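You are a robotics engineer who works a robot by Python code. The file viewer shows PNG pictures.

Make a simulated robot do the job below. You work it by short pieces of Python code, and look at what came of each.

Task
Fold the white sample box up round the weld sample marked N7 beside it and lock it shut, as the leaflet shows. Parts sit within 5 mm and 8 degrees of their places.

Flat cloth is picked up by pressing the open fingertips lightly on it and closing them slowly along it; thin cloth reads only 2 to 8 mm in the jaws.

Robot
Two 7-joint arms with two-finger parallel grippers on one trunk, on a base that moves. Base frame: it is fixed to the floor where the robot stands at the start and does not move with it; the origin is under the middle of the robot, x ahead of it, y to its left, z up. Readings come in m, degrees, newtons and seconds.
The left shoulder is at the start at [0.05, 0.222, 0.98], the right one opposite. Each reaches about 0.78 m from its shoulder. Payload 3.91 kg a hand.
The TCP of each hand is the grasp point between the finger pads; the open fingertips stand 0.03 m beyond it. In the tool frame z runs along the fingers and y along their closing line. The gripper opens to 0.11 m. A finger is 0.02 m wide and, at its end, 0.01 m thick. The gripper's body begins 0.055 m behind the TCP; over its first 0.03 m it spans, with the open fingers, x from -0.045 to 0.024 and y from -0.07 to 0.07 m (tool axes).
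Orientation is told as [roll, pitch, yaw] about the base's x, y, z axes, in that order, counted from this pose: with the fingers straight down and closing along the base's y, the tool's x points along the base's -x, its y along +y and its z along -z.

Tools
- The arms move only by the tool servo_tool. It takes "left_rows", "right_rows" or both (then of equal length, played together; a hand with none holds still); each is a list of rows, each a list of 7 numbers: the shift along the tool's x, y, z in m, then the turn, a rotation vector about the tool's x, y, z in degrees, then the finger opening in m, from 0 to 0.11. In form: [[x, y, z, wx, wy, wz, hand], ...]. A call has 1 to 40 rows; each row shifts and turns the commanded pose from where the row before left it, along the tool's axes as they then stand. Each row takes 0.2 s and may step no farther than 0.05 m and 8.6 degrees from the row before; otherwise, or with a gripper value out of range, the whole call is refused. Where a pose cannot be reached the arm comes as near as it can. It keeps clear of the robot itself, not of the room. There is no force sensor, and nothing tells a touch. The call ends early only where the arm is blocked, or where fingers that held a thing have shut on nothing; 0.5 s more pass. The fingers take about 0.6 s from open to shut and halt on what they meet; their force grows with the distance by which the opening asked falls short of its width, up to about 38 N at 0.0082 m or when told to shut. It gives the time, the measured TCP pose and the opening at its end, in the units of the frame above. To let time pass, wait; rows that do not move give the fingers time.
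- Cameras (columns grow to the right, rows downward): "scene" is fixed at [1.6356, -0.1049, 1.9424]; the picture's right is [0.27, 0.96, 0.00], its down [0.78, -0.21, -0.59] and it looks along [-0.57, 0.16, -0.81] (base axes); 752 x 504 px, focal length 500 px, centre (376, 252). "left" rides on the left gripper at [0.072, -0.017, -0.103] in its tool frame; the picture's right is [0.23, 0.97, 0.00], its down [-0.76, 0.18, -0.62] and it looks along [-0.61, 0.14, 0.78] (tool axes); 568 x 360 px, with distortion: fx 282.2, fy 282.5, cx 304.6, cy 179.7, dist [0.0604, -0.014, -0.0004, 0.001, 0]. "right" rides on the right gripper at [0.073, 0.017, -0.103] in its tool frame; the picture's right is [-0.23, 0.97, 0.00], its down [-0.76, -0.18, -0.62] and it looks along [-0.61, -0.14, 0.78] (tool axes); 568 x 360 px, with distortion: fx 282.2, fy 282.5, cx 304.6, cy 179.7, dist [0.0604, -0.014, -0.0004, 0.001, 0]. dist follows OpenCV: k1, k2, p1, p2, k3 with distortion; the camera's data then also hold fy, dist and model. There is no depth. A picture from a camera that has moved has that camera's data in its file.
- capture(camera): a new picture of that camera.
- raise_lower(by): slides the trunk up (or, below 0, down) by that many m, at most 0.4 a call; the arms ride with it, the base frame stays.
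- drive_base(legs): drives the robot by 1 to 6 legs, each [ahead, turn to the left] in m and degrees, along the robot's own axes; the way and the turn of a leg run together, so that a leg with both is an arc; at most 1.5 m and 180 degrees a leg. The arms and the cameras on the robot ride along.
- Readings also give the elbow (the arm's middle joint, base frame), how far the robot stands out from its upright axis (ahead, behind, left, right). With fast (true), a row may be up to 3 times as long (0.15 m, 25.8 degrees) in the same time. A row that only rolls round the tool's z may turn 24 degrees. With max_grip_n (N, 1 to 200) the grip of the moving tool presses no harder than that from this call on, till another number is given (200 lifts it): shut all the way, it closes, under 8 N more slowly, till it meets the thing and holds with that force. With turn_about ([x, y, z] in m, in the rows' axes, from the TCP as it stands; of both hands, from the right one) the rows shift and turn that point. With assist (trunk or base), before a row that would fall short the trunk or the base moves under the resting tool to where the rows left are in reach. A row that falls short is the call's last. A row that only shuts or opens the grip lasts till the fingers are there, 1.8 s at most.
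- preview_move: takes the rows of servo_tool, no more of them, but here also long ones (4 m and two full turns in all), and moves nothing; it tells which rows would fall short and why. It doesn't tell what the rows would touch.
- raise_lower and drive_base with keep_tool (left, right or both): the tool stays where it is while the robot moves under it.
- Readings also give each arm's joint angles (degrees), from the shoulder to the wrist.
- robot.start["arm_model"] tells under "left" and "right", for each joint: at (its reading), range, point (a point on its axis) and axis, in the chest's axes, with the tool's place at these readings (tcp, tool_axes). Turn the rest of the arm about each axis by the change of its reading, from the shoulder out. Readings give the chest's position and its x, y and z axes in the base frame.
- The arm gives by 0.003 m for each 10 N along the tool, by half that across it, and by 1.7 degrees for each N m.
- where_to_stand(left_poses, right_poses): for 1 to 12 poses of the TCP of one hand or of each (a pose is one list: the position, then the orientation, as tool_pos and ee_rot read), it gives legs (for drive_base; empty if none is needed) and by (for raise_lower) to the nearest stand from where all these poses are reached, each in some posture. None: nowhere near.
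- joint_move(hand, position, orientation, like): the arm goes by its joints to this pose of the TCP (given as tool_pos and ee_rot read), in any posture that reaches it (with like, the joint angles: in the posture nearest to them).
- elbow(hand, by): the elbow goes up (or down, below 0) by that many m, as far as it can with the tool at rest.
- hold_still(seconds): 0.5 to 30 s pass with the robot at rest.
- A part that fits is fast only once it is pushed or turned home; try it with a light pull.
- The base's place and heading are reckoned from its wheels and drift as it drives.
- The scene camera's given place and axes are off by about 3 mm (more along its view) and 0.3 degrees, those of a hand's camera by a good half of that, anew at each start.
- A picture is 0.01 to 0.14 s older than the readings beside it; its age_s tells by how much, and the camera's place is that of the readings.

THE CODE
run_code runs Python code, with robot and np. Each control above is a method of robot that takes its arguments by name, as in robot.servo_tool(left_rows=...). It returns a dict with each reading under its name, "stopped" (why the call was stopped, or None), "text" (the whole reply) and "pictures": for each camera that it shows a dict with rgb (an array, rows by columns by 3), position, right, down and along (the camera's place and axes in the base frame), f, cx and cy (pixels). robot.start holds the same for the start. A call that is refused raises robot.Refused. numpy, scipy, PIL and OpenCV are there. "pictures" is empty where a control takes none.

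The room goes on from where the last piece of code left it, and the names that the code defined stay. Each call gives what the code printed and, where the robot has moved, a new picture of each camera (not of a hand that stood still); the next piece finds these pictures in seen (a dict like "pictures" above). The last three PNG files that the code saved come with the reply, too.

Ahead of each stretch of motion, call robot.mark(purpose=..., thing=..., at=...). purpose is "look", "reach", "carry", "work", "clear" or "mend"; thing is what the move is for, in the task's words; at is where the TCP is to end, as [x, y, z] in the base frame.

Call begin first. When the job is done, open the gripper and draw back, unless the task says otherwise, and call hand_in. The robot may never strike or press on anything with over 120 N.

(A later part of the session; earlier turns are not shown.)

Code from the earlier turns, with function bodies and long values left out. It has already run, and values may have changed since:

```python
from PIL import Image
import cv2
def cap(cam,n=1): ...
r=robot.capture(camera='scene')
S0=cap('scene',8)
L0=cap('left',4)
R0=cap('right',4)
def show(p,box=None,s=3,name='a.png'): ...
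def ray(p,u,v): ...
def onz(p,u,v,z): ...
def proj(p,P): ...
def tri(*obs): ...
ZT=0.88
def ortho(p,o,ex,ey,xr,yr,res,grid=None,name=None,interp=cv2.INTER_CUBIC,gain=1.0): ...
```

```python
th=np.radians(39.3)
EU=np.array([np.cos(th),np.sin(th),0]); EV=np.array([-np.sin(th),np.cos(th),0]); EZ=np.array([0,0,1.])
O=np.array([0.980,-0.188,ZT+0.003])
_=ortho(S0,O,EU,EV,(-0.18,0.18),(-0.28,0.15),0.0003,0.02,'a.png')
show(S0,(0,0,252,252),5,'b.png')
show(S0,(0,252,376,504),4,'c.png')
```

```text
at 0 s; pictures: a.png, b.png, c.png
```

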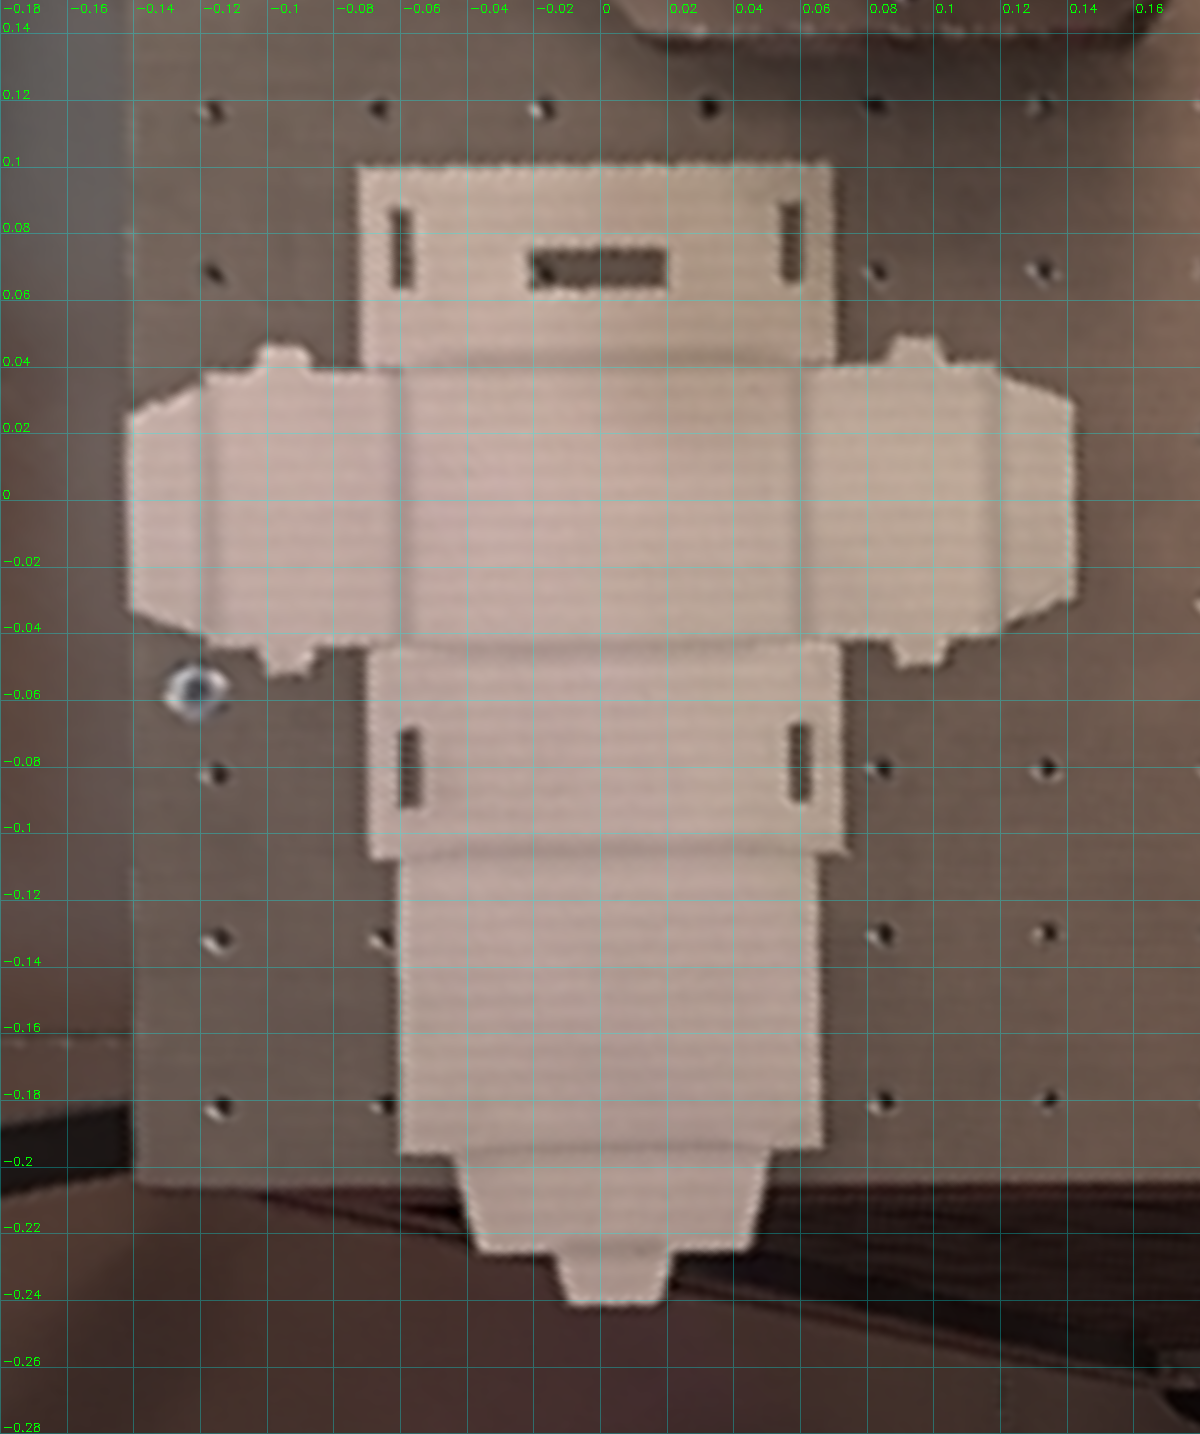

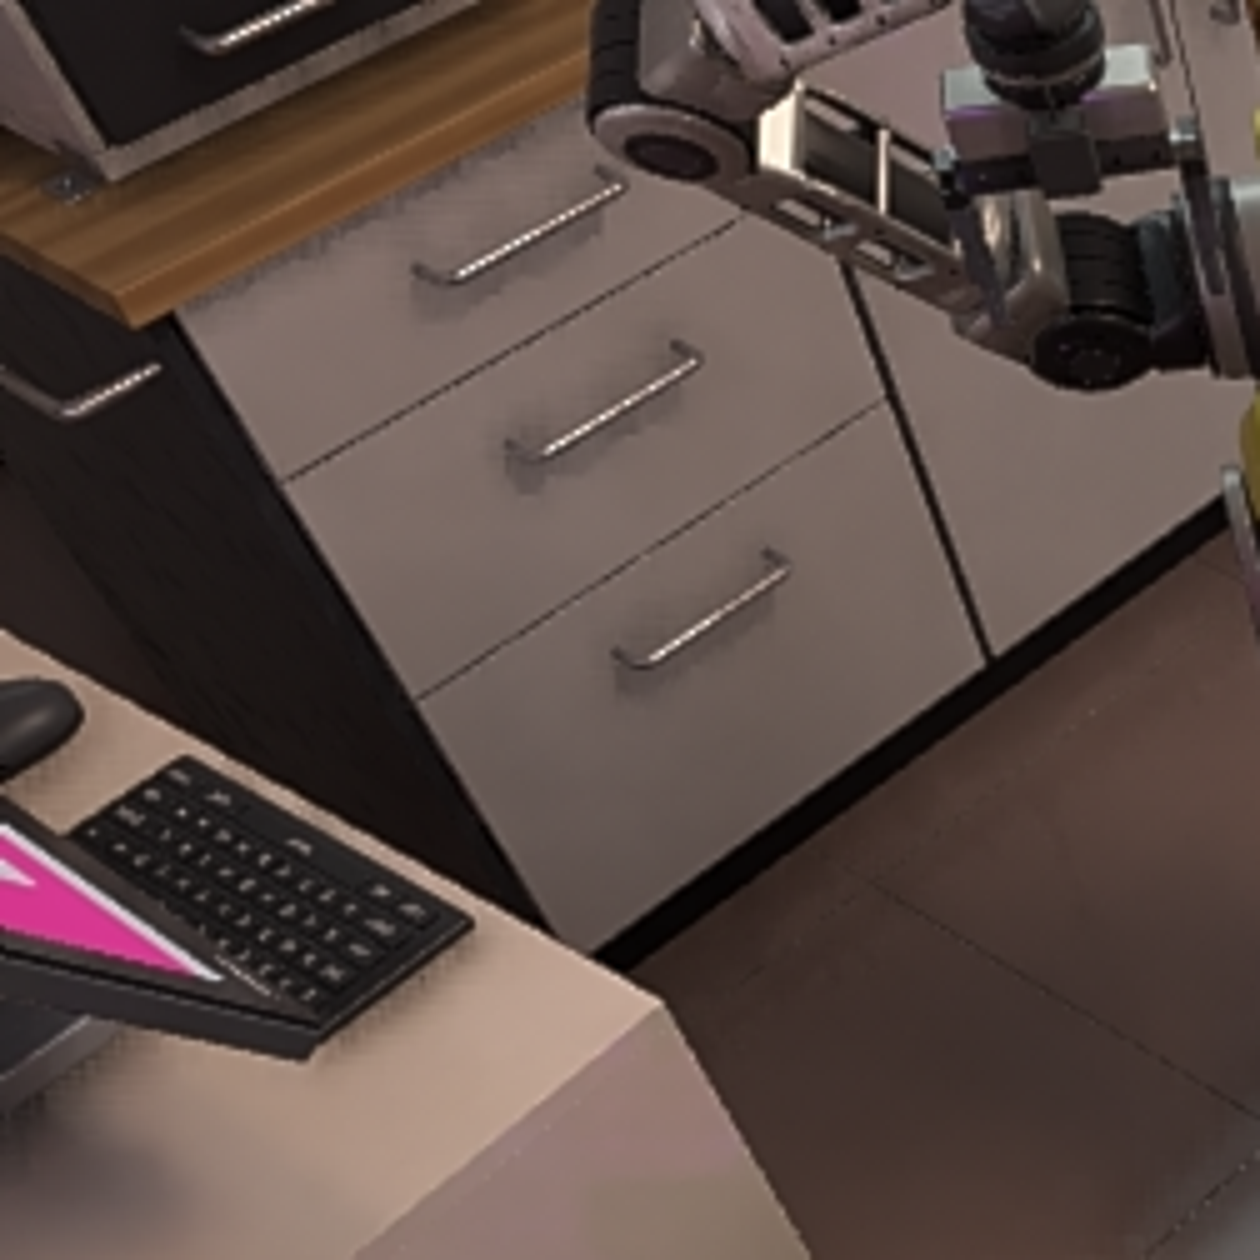

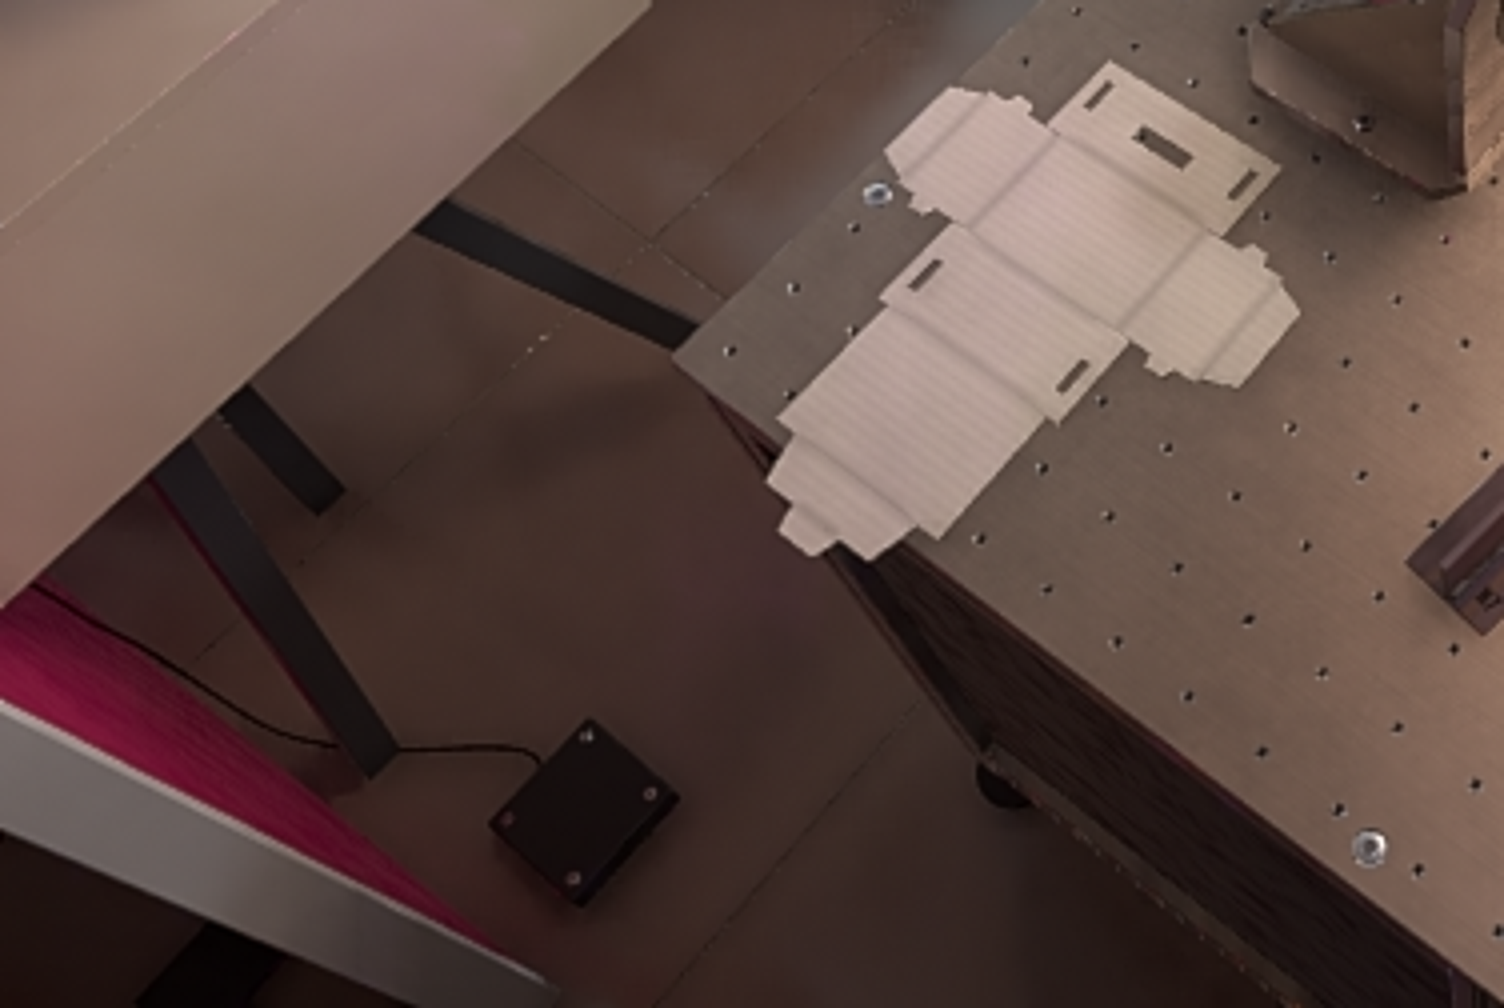

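```python
th=np.radians(39.85)
EU=np.array([np.cos(th),np.sin(th),0]); EV=np.array([-np.sin(th),np.cos(th),0])
O=np.array([0.9805,-0.189,ZT])
RT=np.stack([EU,EV,EZ],1)
def toT(P): return (np.asarray(P,float)-O)@RT
def toW(q): return O+np.asarray(q,float)@RT.T
X,e=tri((R0,175/2.5-.5,471/2.5-.5),(S0,472/5-.5,920/5-.5)); print('kbd',X,toT(X),e)
zd=X[2]-0.012
print('desk top corner',toT(onz(S0,660/5-.5,1003/5-.5,zd)), toT(onz(S0,0,630/5,zd)), toT(onz(S0,0,252+228/4,zd)))
X,e=tri((R0,537/2.5-.5,165/2.5-.5),(S0,700/4,252+335/4)); print('leg?',X,toT(X),e)
print('leg foot',toT(onz(R0,537/2.5,165/2.5,0)), toT(onz(S0,380/4,252+765/4,0)), toT(onz(S0,330/4,252+500/4,0)), toT(onz(R0,325/2.5,245/2.5,0)))
X,e=tri((R0,568/2.5-.5,452/2.5-.5),(L0,203/2.5,255/2.5)); print('sign corner',X,toT(X),e)
X,e=tri((R0,568/2.5-.5,452/2.5-.5),(S0,556/4,252+990/4)); print('sign corner',X,toT(X),e)
print('box floor',toT(onz(S0,590/4,252+810/4,0.03)),toT(onz(L0,193/2.5,178/2.5,0.03)))
print('table feet',toT(onz(R0,735/2.5,386/2.5,0.0)),toT(onz(R0,1020/2.5,58/2.5,0.0)))
print('table corners',toT(onz(S0,672/4,252+355/4,ZT)),toT(onz(L0,938/2.5,305/2.5,ZT)))
print('cabinet',toT(onz(S0,630/5,970/5,0)),toT(onz(S0,1230/5,520/5,0)))
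print('wheel R',onz(S0,540/2,447/2,0.03),onz(S0,525/2,368/2,0.25))
X,e=tri((R0,1300/2.5,243/2.5),(L0,840/2.5,196/2.5)); print('estop',X,toT(X),e)
print('robot',toT([0,0,0]),'cam',toT(S0['position']))
show(S0,(200,0,400,240),5,'a.png')
show(S0,(290,170,470,320),8,'b.png')
_=ortho(S0,O,EU,EV,(-0.3,1.1),(-0.3,0.7),0.001,0.1,'c.png')
```

```text
kbd [ 0.4255 -0.6269  0.8827] [-0.7067  0.0194  0.0027] [0.001487442866174199, 0.0014874428661742604]
desk top corner [-0.5783  0.0437 -0.0093] [-1.1949  0.0121 -0.0093] [-0.5527 -0.3765 -0.0093]
leg? [ 0.4853 -0.6434  0.0344] [-0.6714 -0.0315 -0.8456] [0.02219923361521949, 0.022199233615219395]
leg foot [-0.6557 -0.0288 -0.88  ] [-0.618  -0.5181 -0.88  ] [-0.8807 -0.382  -0.88  ] [-0.8956 -0.3902 -0.88  ]
sign corner [ 1.1072 -0.8463 -0.0265] [-0.3239 -0.5859 -0.9065] [0.0010280475889763786, 0.0010280475889763128]
sign corner [ 1.0828 -0.8239  0.006 ] [-0.3283 -0.553  -0.874 ] [0.004090910381505973, 0.004090910381506074]
box floor [-0.4084 -0.4312 -0.85  ] [-0.4212 -0.4312 -0.85  ]
table feet [-0.1269 -0.1904 -0.88  ] [-0.1242  0.566  -0.88  ]
table corners [-0.1415 -0.2008  0.    ] [-0.1444  0.5926  0.    ]
cabinet [-1.5594  0.3796 -0.88  ] [-1.5651  1.2939 -0.88  ]
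wheel R [-0.0311 -0.1919  0.03  ] [-0.0873 -0.1813  0.25  ]
estop [0.4635 0.1108 0.8195] [-0.2048  0.5614 -0.0605] [0.001546973640938867, 0.0015469736409388557]
robot [-0.6316  0.7734 -0.88  ] cam [ 0.5568 -0.3552  1.0624]
at 0 s; pictures: a.png, b.png, c.png
```

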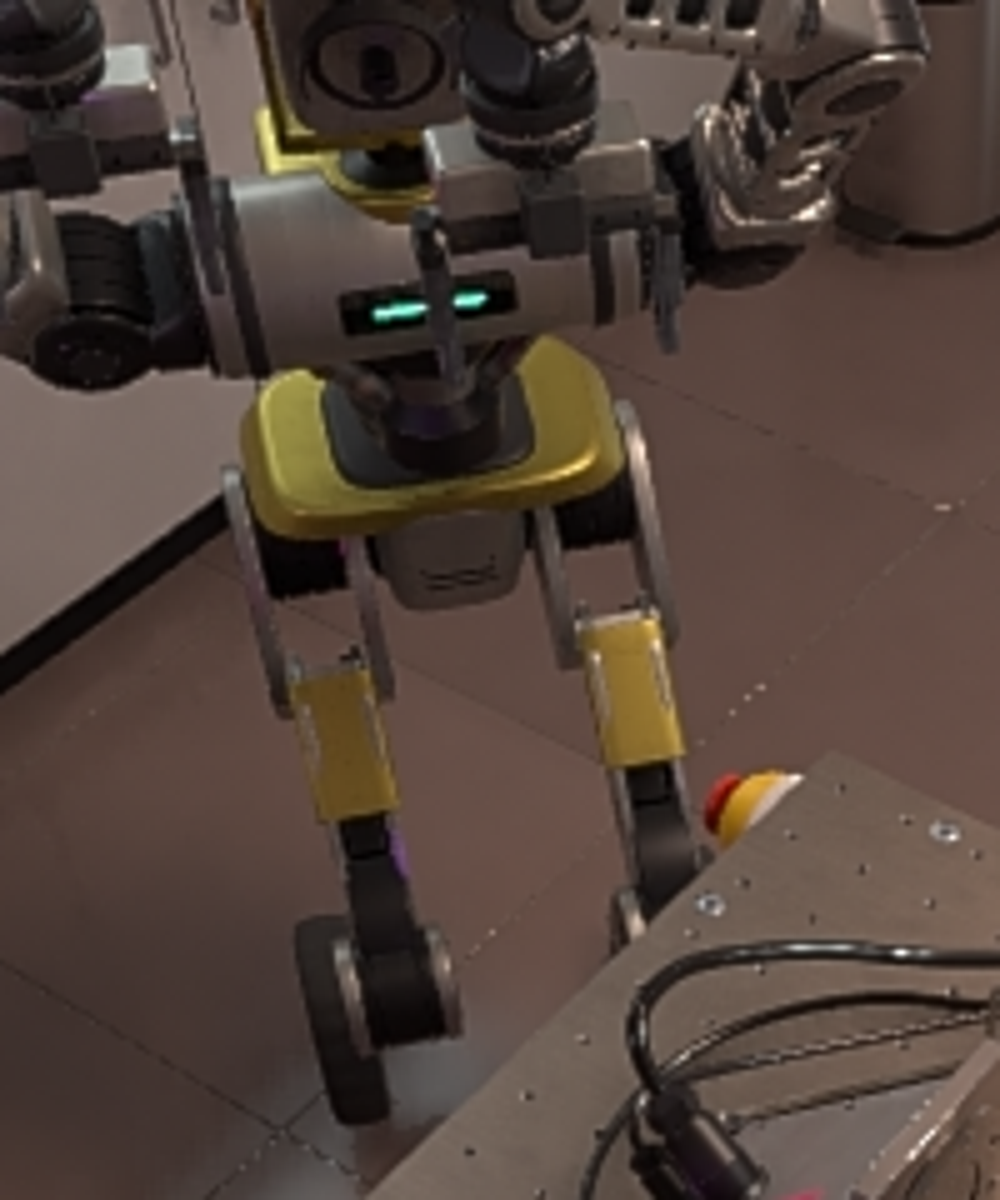

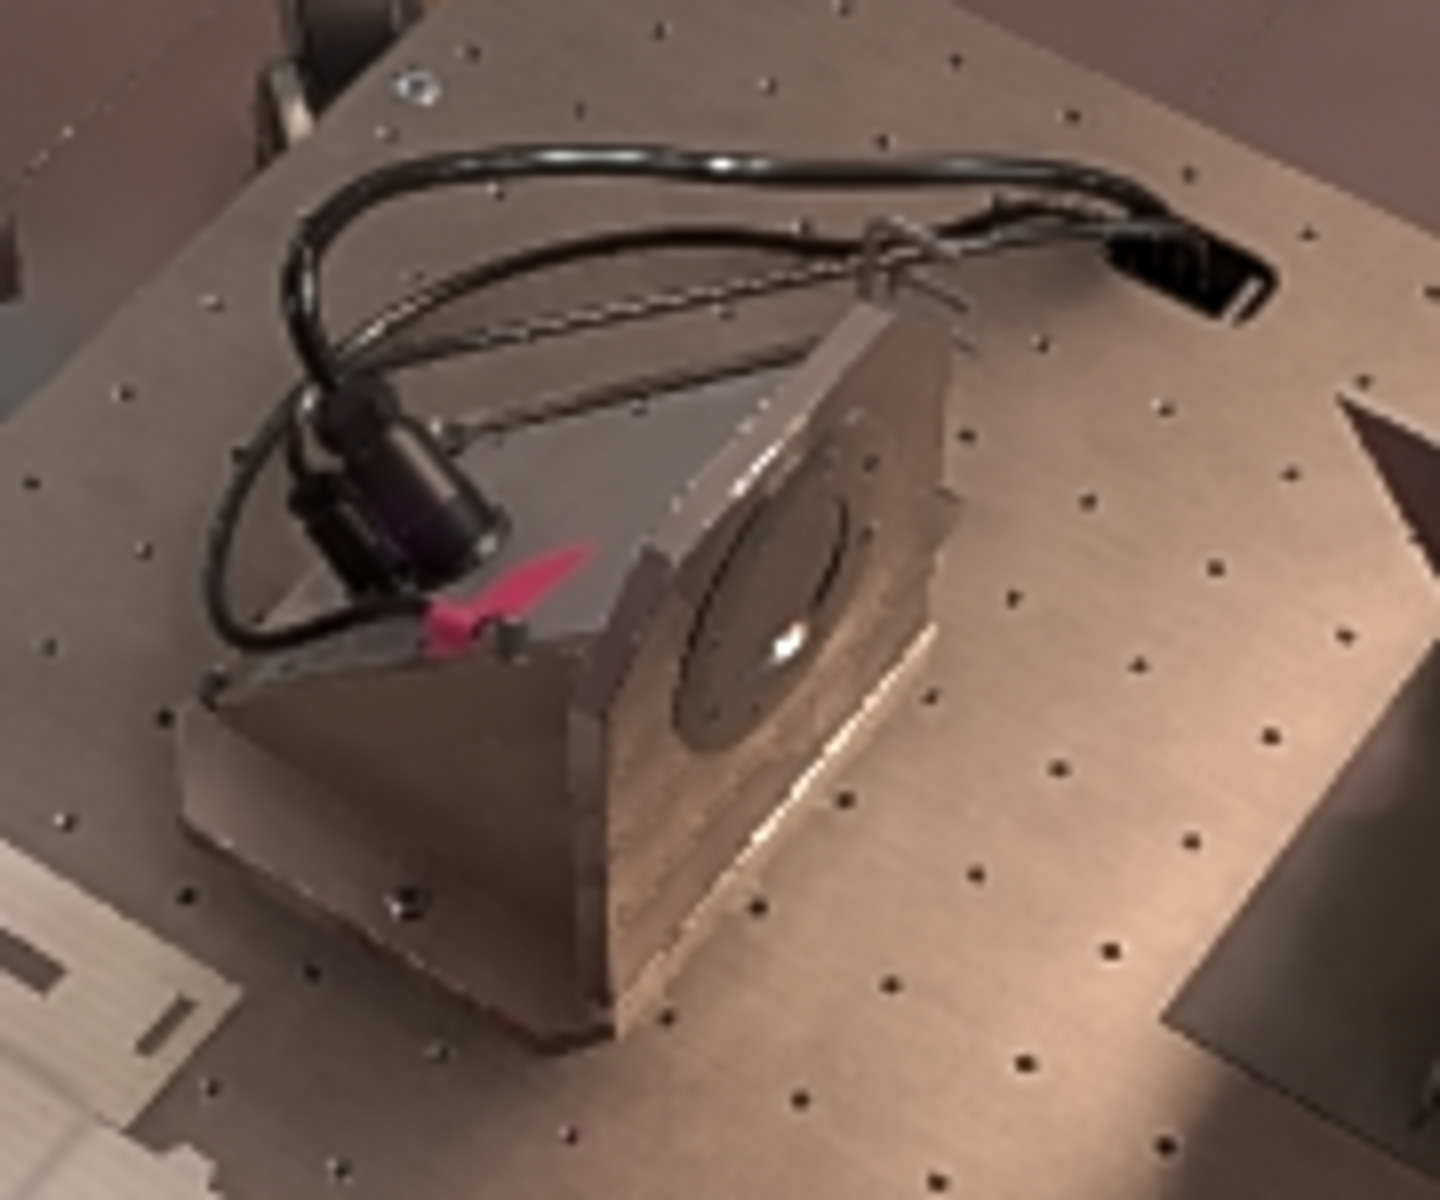

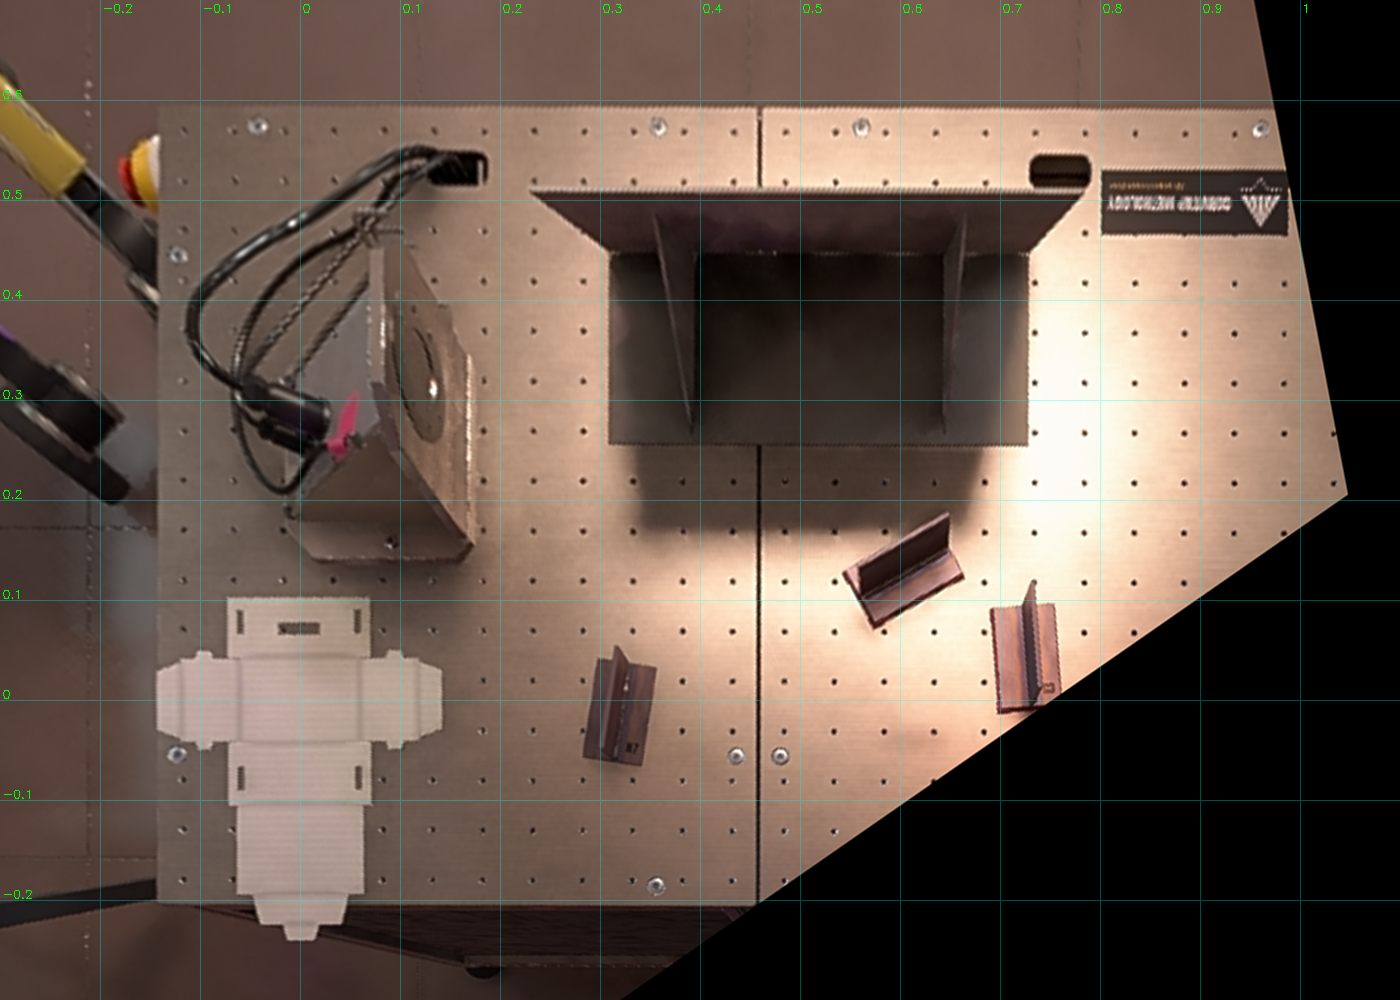

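```python
from scipy.spatial.transform import Rotation as Rot, Slerp
from scipy.optimize import least_squares
RD=np.diag([-1.,1,-1])
def rpy2R(e): return Rot.from_euler('xyz',e,degrees=True).as_matrix()@RD
def R2rpy(R): return Rot.from_matrix(R@RD.T).as_euler('xyz',degrees=True)
def rv(axis,deg):
    a=np.asarray(axis,float); return Rot.from_rotvec(a/np.linalg.norm(a)*np.radians(deg)).as_matrix()
ST=dict(robot.start)
def upd(r):
    for k,v in r.items():
        if k!='pictures': ST[k]=v
    return r
def pose(h): return np.array(ST[h+'_tool_pos'],float), rpy2R(ST[h+'_ee_rot'])
AM=robot.start['arm_model']
def rodr(a,t):
    K=np.array([[0,-a[2],a[1]],[a[2],0,-a[0]],[-a[1],a[0],0]]); return np.eye(3)+np.sin(t)*K+(1-np.cos(t))*K@K
AMn={h:dict(at=np.array(AM[h]['at']),pt=np.array(AM[h]['point']),ax=np.array(AM[h]['axis'])/np.linalg.norm(AM[h]['axis'],axis=1)[:,None],rng=np.array(AM[h]['range']),tcp=np.array(AM[h]['tcp']),R=np.array(AM[h]['tool_axes']).T) for h in AM}
def fk(h,q):
    m=AMn[h]; R=np.eye(3); t=np.zeros(3); pts=[]
    for i in range(7):
        pts.append(R@m['pt'][i]+t)
        Ri=rodr(m['ax'][i],np.radians(q[i]-m['at'][i])); ti=m['pt'][i]-Ri@m['pt'][i]
        t=R@ti+t; R=R@Ri
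    return R@m['tcp']+t, R@m['R'], np.array(pts)
GR={'left':0.11,'right':0.11}
def interp(p0,R0,g0,wps,step=0.03,ang=7.0):
    out=[]
    for w in wps:
        p,R,g=w[:3]; p=np.asarray(p,float); g=g0 if g is None else g
        dr=Rot.from_matrix(R0.T@R).as_rotvec()
        n=w[3] if len(w)>3 else max(1,int(np.ceil(max(np.linalg.norm(p-p0)/step,np.degrees(np.linalg.norm(dr))/ang))))
        for i in range(1,n+1):
            s=i/n; out.append((p0+(p-p0)*s,R0@Rot.from_rotvec(dr*s).as_matrix(),g))
        p0,R0,g0=p,R,g
    return out
def torows(p0,R0,seq):
    rows=[]
    for p,R,g in seq:
        rows.append([*(R0.T@(p-p0)),*np.degrees(Rot.from_matrix(R0.T@R).as_rotvec()),float(g)]); p0,R0=p,R
    return [[float(x) for x in r] for r in rows]
for h in AMn: print(fk(h,[0]*7))
pl,Rl=pose('left'); pr,Rr=pose('right')
wl=[(np.array([0.50,0.22,1.22]),rpy2R([0,-44,12]),0.11,8)]
wr=[(np.array([0.42,-0.36,1.22]),rpy2R([0,-40,-28]),0.11,8)]
rl=torows(pl,Rl,interp(pl,Rl,0.11,wl)); rr=torows(pr,Rr,interp(pr,Rr,0.11,wr))
print(wl[0][1][:,2])
print(robot.preview_move(left_rows=rl,right_rows=rr))
```

```text
(array([ 0.0498,  0.2223, -0.7755]), array([[-1.    ,  0.0001,  0.    ],
       [ 0.0001,  1.    , -0.0001],
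       [-0.    , -0.0001, -1.    ]]), array([[ 0.05  ,  0.1578,  0.    ],
       [ 0.05  ,  0.2222,  0.    ],
       [ 0.05  ,  0.2222, -0.0893],
       [ 0.07  ,  0.2222, -0.2976],
       [ 0.0498,  0.2221, -0.3897],
       [ 0.0498,  0.2222, -0.5855],
       [ 0.0498,  0.2223, -0.6405]]))
(array([ 0.0499, -0.2222, -0.7756]), array([[-1.    , -0.0002, -0.    ],
       [-0.0002,  1.    ,  0.0001],
       [ 0.    ,  0.0001, -1.    ]]), array([[ 0.05  , -0.1578,  0.    ],
       [ 0.05  , -0.2222,  0.    ],
       [ 0.05  , -0.2222, -0.0893],
       [ 0.0701, -0.2221, -0.2976],
       [ 0.05  , -0.2222, -0.3898],
       [ 0.05  , -0.2222, -0.5856],
       [ 0.0499, -0.2222, -0.6406]]))
[ 0.6795  0.1444 -0.7193]
{'stopped': None, 'text': 'every row is in reach', 'every row is in reach': '', 'pictures': {}}
at 0 s; pictures: scene
```

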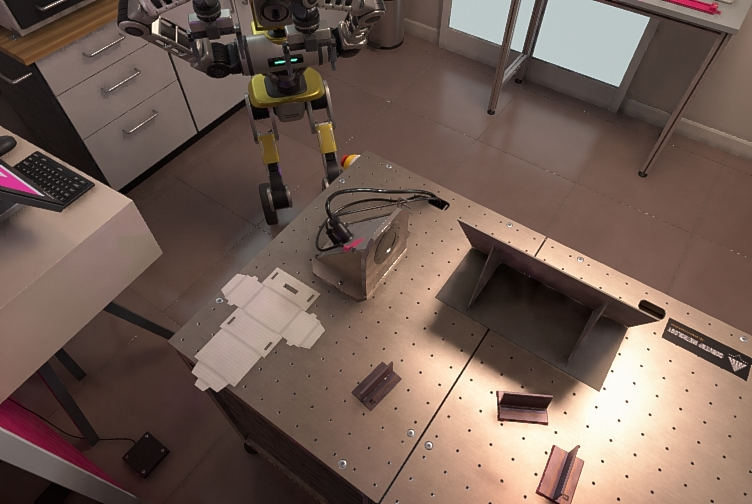

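```python
robot.mark(purpose='look',thing='leaflet',at=[0.50,0.22,1.40])
r=upd(robot.raise_lower(by=0.2)); print(r['text'])
L1=cap('left',2); R1=cap('right',2)
pl,Rl=pose('left'); pr,Rr=pose('right')
wl=[(np.array([0.50,0.22,1.38]),rpy2R([0,-42,12]),0.11,8)]
wr=[(np.array([0.45,-0.30,1.38]),rpy2R([0,-40,-25]),0.11,8)]
rl=torows(pl,Rl,interp(pl,Rl,0.11,wl)); rr=torows(pr,Rr,interp(pr,Rr,0.11,wr))
r=upd(robot.servo_tool(left_rows=rl,right_rows=rr)); print(r['text'])
L2=cap('left',4); R2=cap('right',4)
show(L2,None,2.6,'a.png'); show(R2,None,2.6,'b.png')
```

```text
time_s: 3.0
left_tool_pos: [0.4013, 0.0477, 1.3457]
left_ee_rot: [-0.2, 0.0, 0.0]
left_gripper_width: 0.1099
left_joint angles: [138.7, 9.7, -96.3, 59.2, -47.7, 115.1, -123.4]
left_elbow: [0.247, 0.2541, 1.4006]
right_tool_pos: [0.2838, -0.1908, 1.3492]
right_ee_rot: [0.1, -0.1, -0.1]
right_gripper_width: 0.11
right_joint angles: [159.3, 40.5, -107.2, 93.9, -34.8, 115.1, -121.6]
right_elbow: [0.1417, -0.4039, 1.4029]
trunk travel left (down, up): [-0.422, 0.06]
robot x, y, heading: [0.0027, -0.0003, -0.2]
stands out: [0.448, 0.293, 0.319, 0.471]
chest position: [0.0005, 0.0006, 1.1807]
chest axes: [[1.0, 0.0, -0.0001], [0.0, 1.0, 0.0], [0.0001, 0.0, 1.0]]
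time_s: 5.1
left_tool_pos: [0.4994, 0.2204, 1.3813]
left_ee_rot: [0.4, -42.0, 11.7]
left_gripper_width: 0.1099
left_joint angles: [148.2, 34.4, -108.5, 80.3, -80.8, 89.5, -128.0]
left_elbow: [0.1913, 0.3765, 1.3951]
right_tool_pos: [0.4504, -0.2999, 1.3818]
right_ee_rot: [-0.2, -39.8, -24.8]
right_gripper_width: 0.11
right_joint angles: [158.2, 42.4, -117.3, 86.6, -79.7, 96.5, -122.7]
right_elbow: [0.1451, -0.4114, 1.3906]
left joints allow a turn about the tool's z of: [40.0, -310.0]
right joints allow a turn about the tool's z of: [290.0, -50.0]
trunk travel left (down, up): [-0.422, 0.06]
robot x, y, heading: [0.0027, -0.0003, -0.2]
stands out: [0.539, 0.293, 0.446, 0.483]
chest position: [0.0005, 0.0006, 1.1806]
chest axes: [[1.0, 0.0, -0.0001], [0.0, 1.0, 0.0001], [0.0001, -0.0001, 1.0]]
at 5 s; pictures: scene, right, left, a.png, b.png
```

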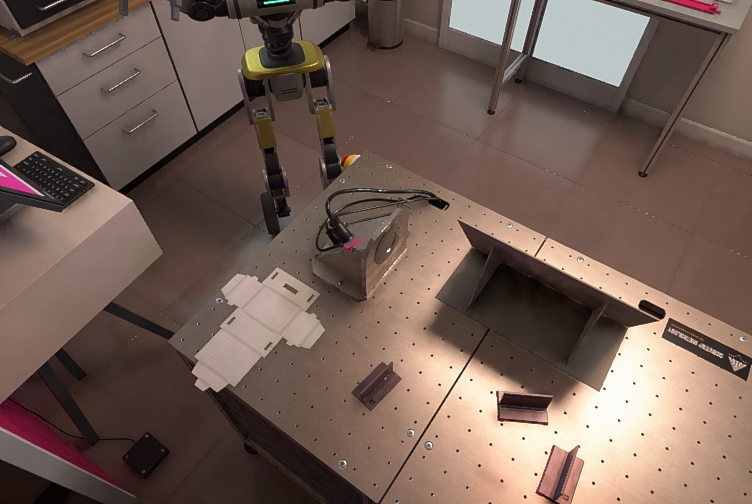

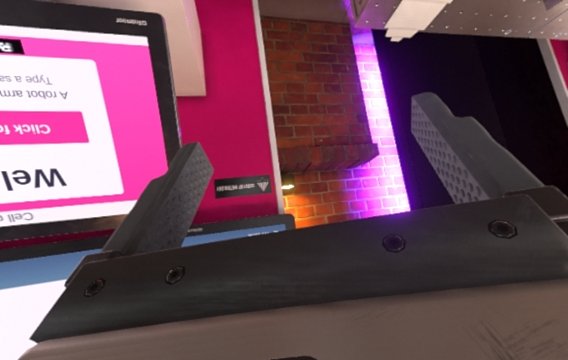

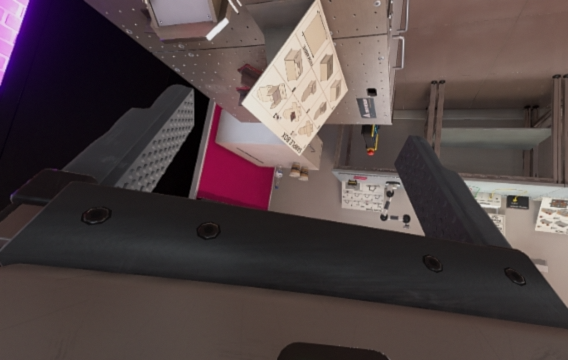

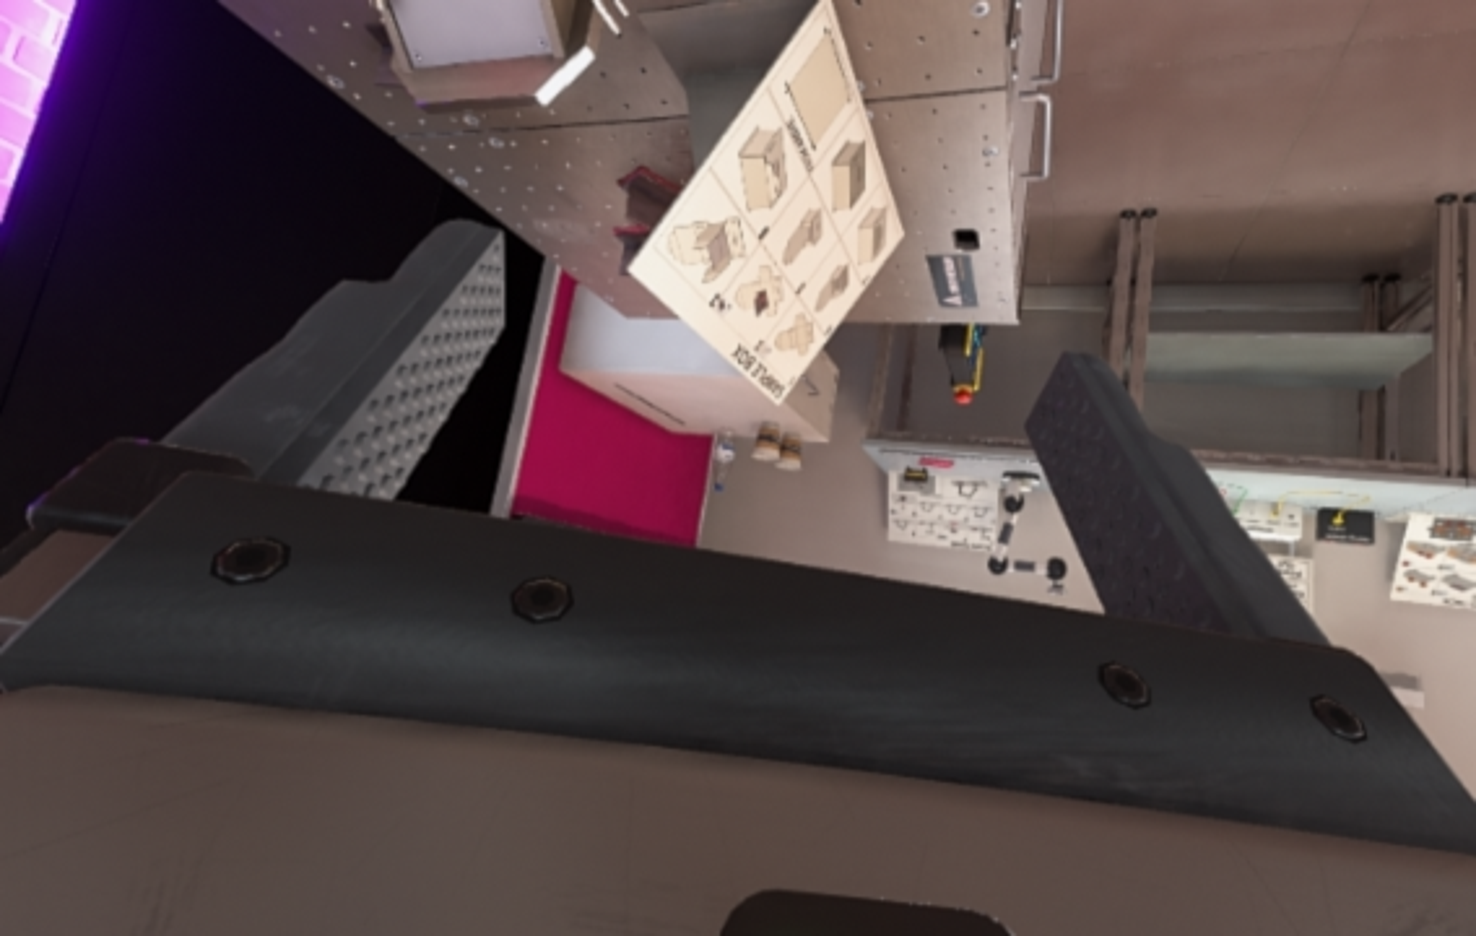

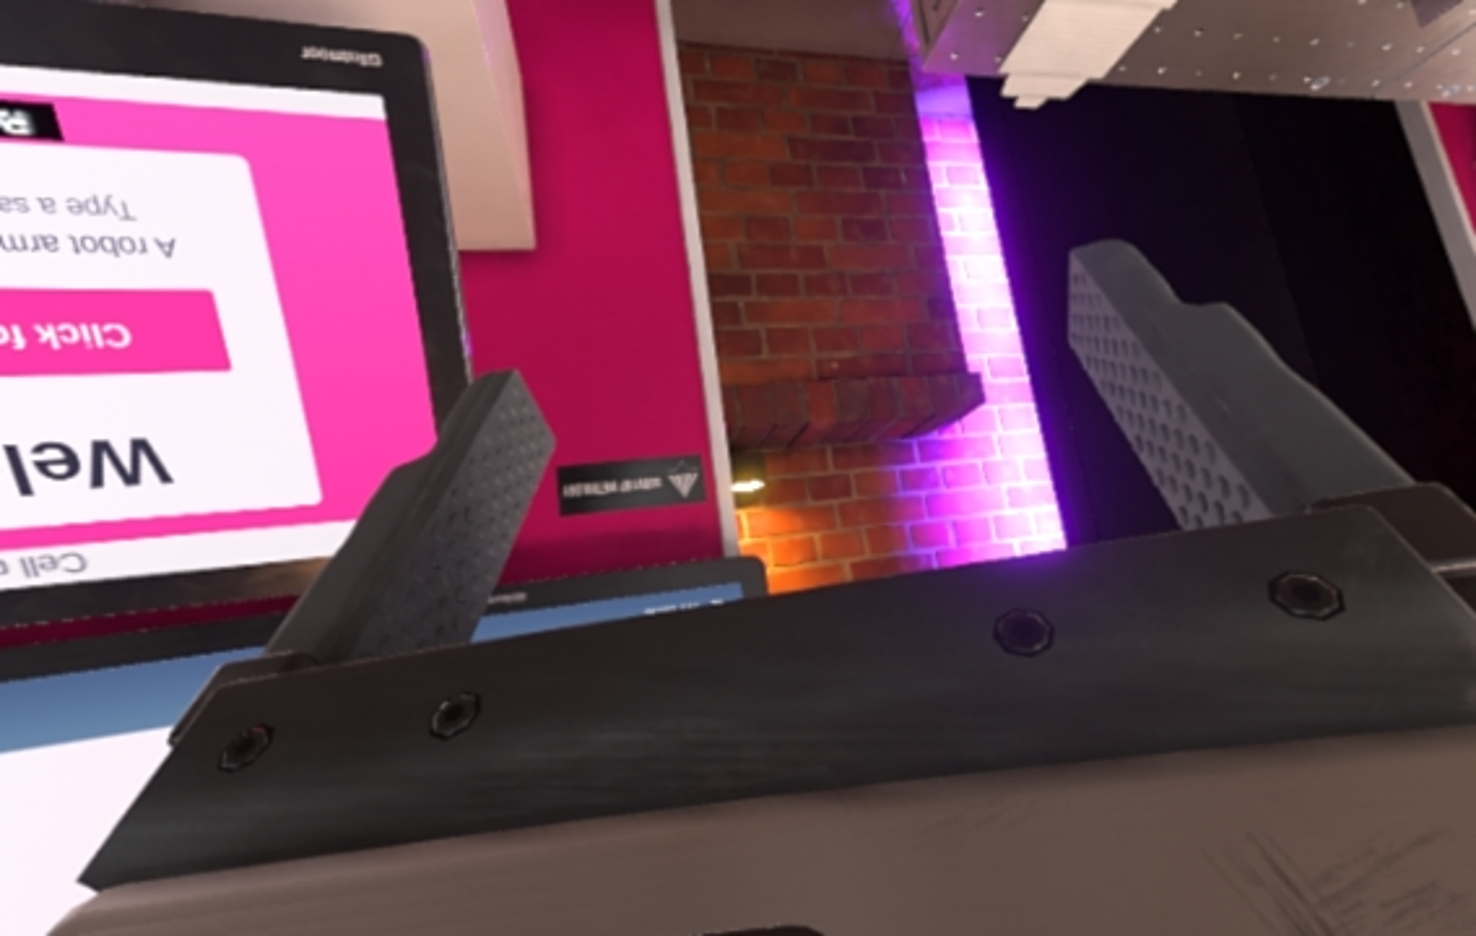

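```python
L2=cap('left',16)
K=np.array([[L2['f'],0,L2['cx']],[0,L2['fy'],L2['cy']],[0,0,1.]])
src=np.float32([[779,406],[628,269],[829,-8],[905,234]])/2.6-0.5
dst=np.float32([[0,0],[1400,0],[1400,1000],[0,1000]])
H=cv2.getPerspectiveTransform(src,dst)
w=cv2.warpPerspective(L2['rgb'],H,(1400,1000),flags=cv2.INTER_LANCZOS4)
Image.fromarray(w).save('a.png')
show(np.ascontiguousarray(L2['rgb'][::-1,::-1]),(210,195,335,360),7,'b.png')
show(R1,None,2.6,'c.png')
```

```text
at 5 s; pictures: a.png, b.png, c.png
```

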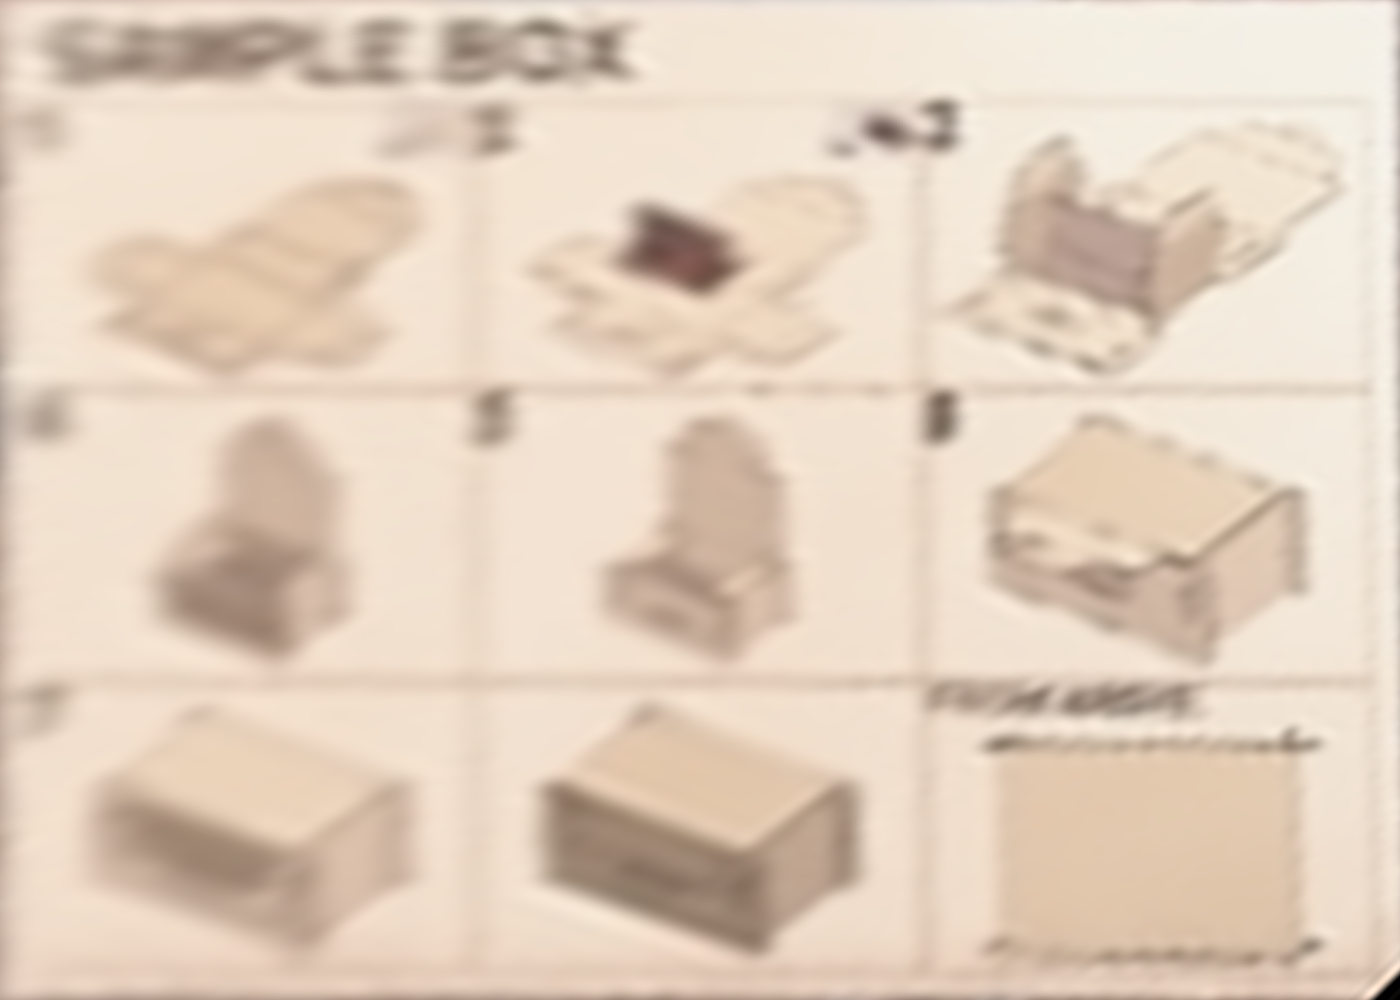

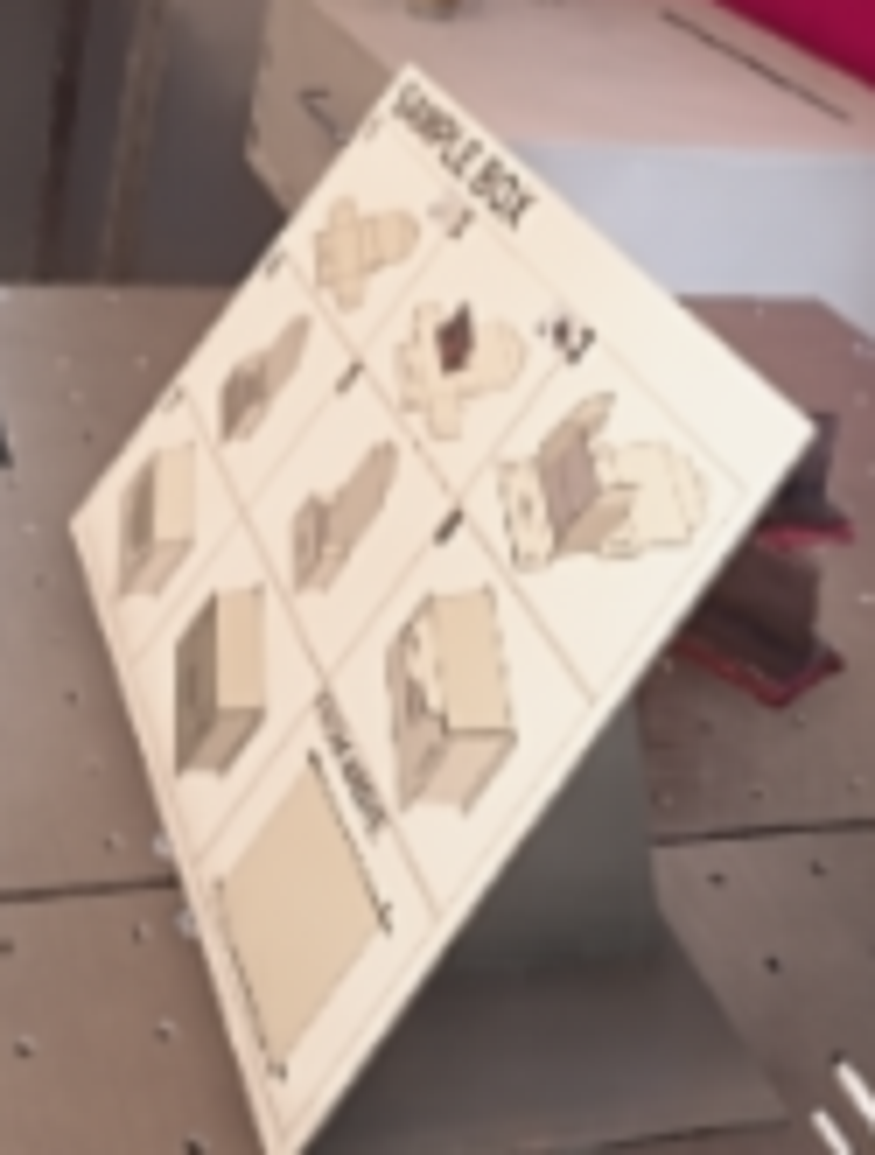

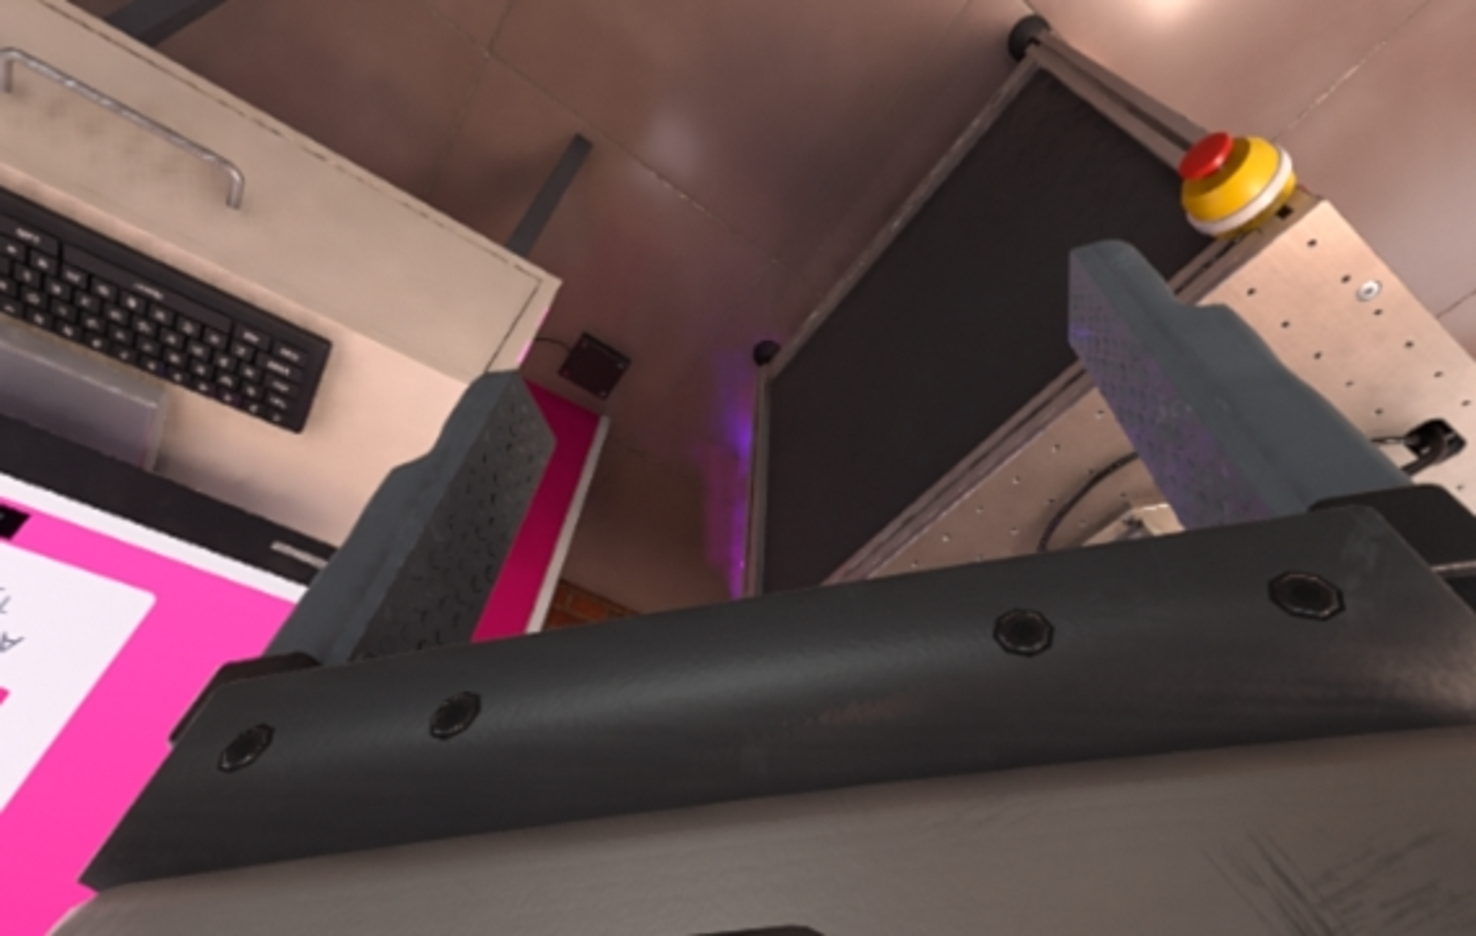

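```python
S2=cap('scene',4)
# side view of the right leg plane (y=-0.19 / -0.15) and mid plane
a=ortho(S2,[0,-0.19,0],[1,0,0],[0,0,1],(-0.5,0.4),(-0.05,1.3),0.0015,0.1)
b=ortho(S2,[0,0,0.95],[1,0,0],[0,1,0],(-0.4,0.4),(-0.675,0.675),0.0015,0.1)
show(S2,(220,0,380,240),5,'a.png')
Image.fromarray(b).save('b.png')
s=toW([0.32,-0.01,0.05])
print(robot.where_to_stand(right_poses=[[*s,0,0,39.85-90-8],[*toW([0,0,0.05]),0,0,39.85]],left_poses=[[*toW([0,0,0.05]),0,0,0]])['text'])
print(robot.where_to_stand(right_poses=[[*toW([0,-0.2,0.05]),0,0,39.85]],left_poses=[[*toW([0.15,0,0.05]),0,0,0]])['text'])
```

```text
legs: None
by: None
legs: None
by: None
at 5 s; pictures: scene, a.png, b.png
```

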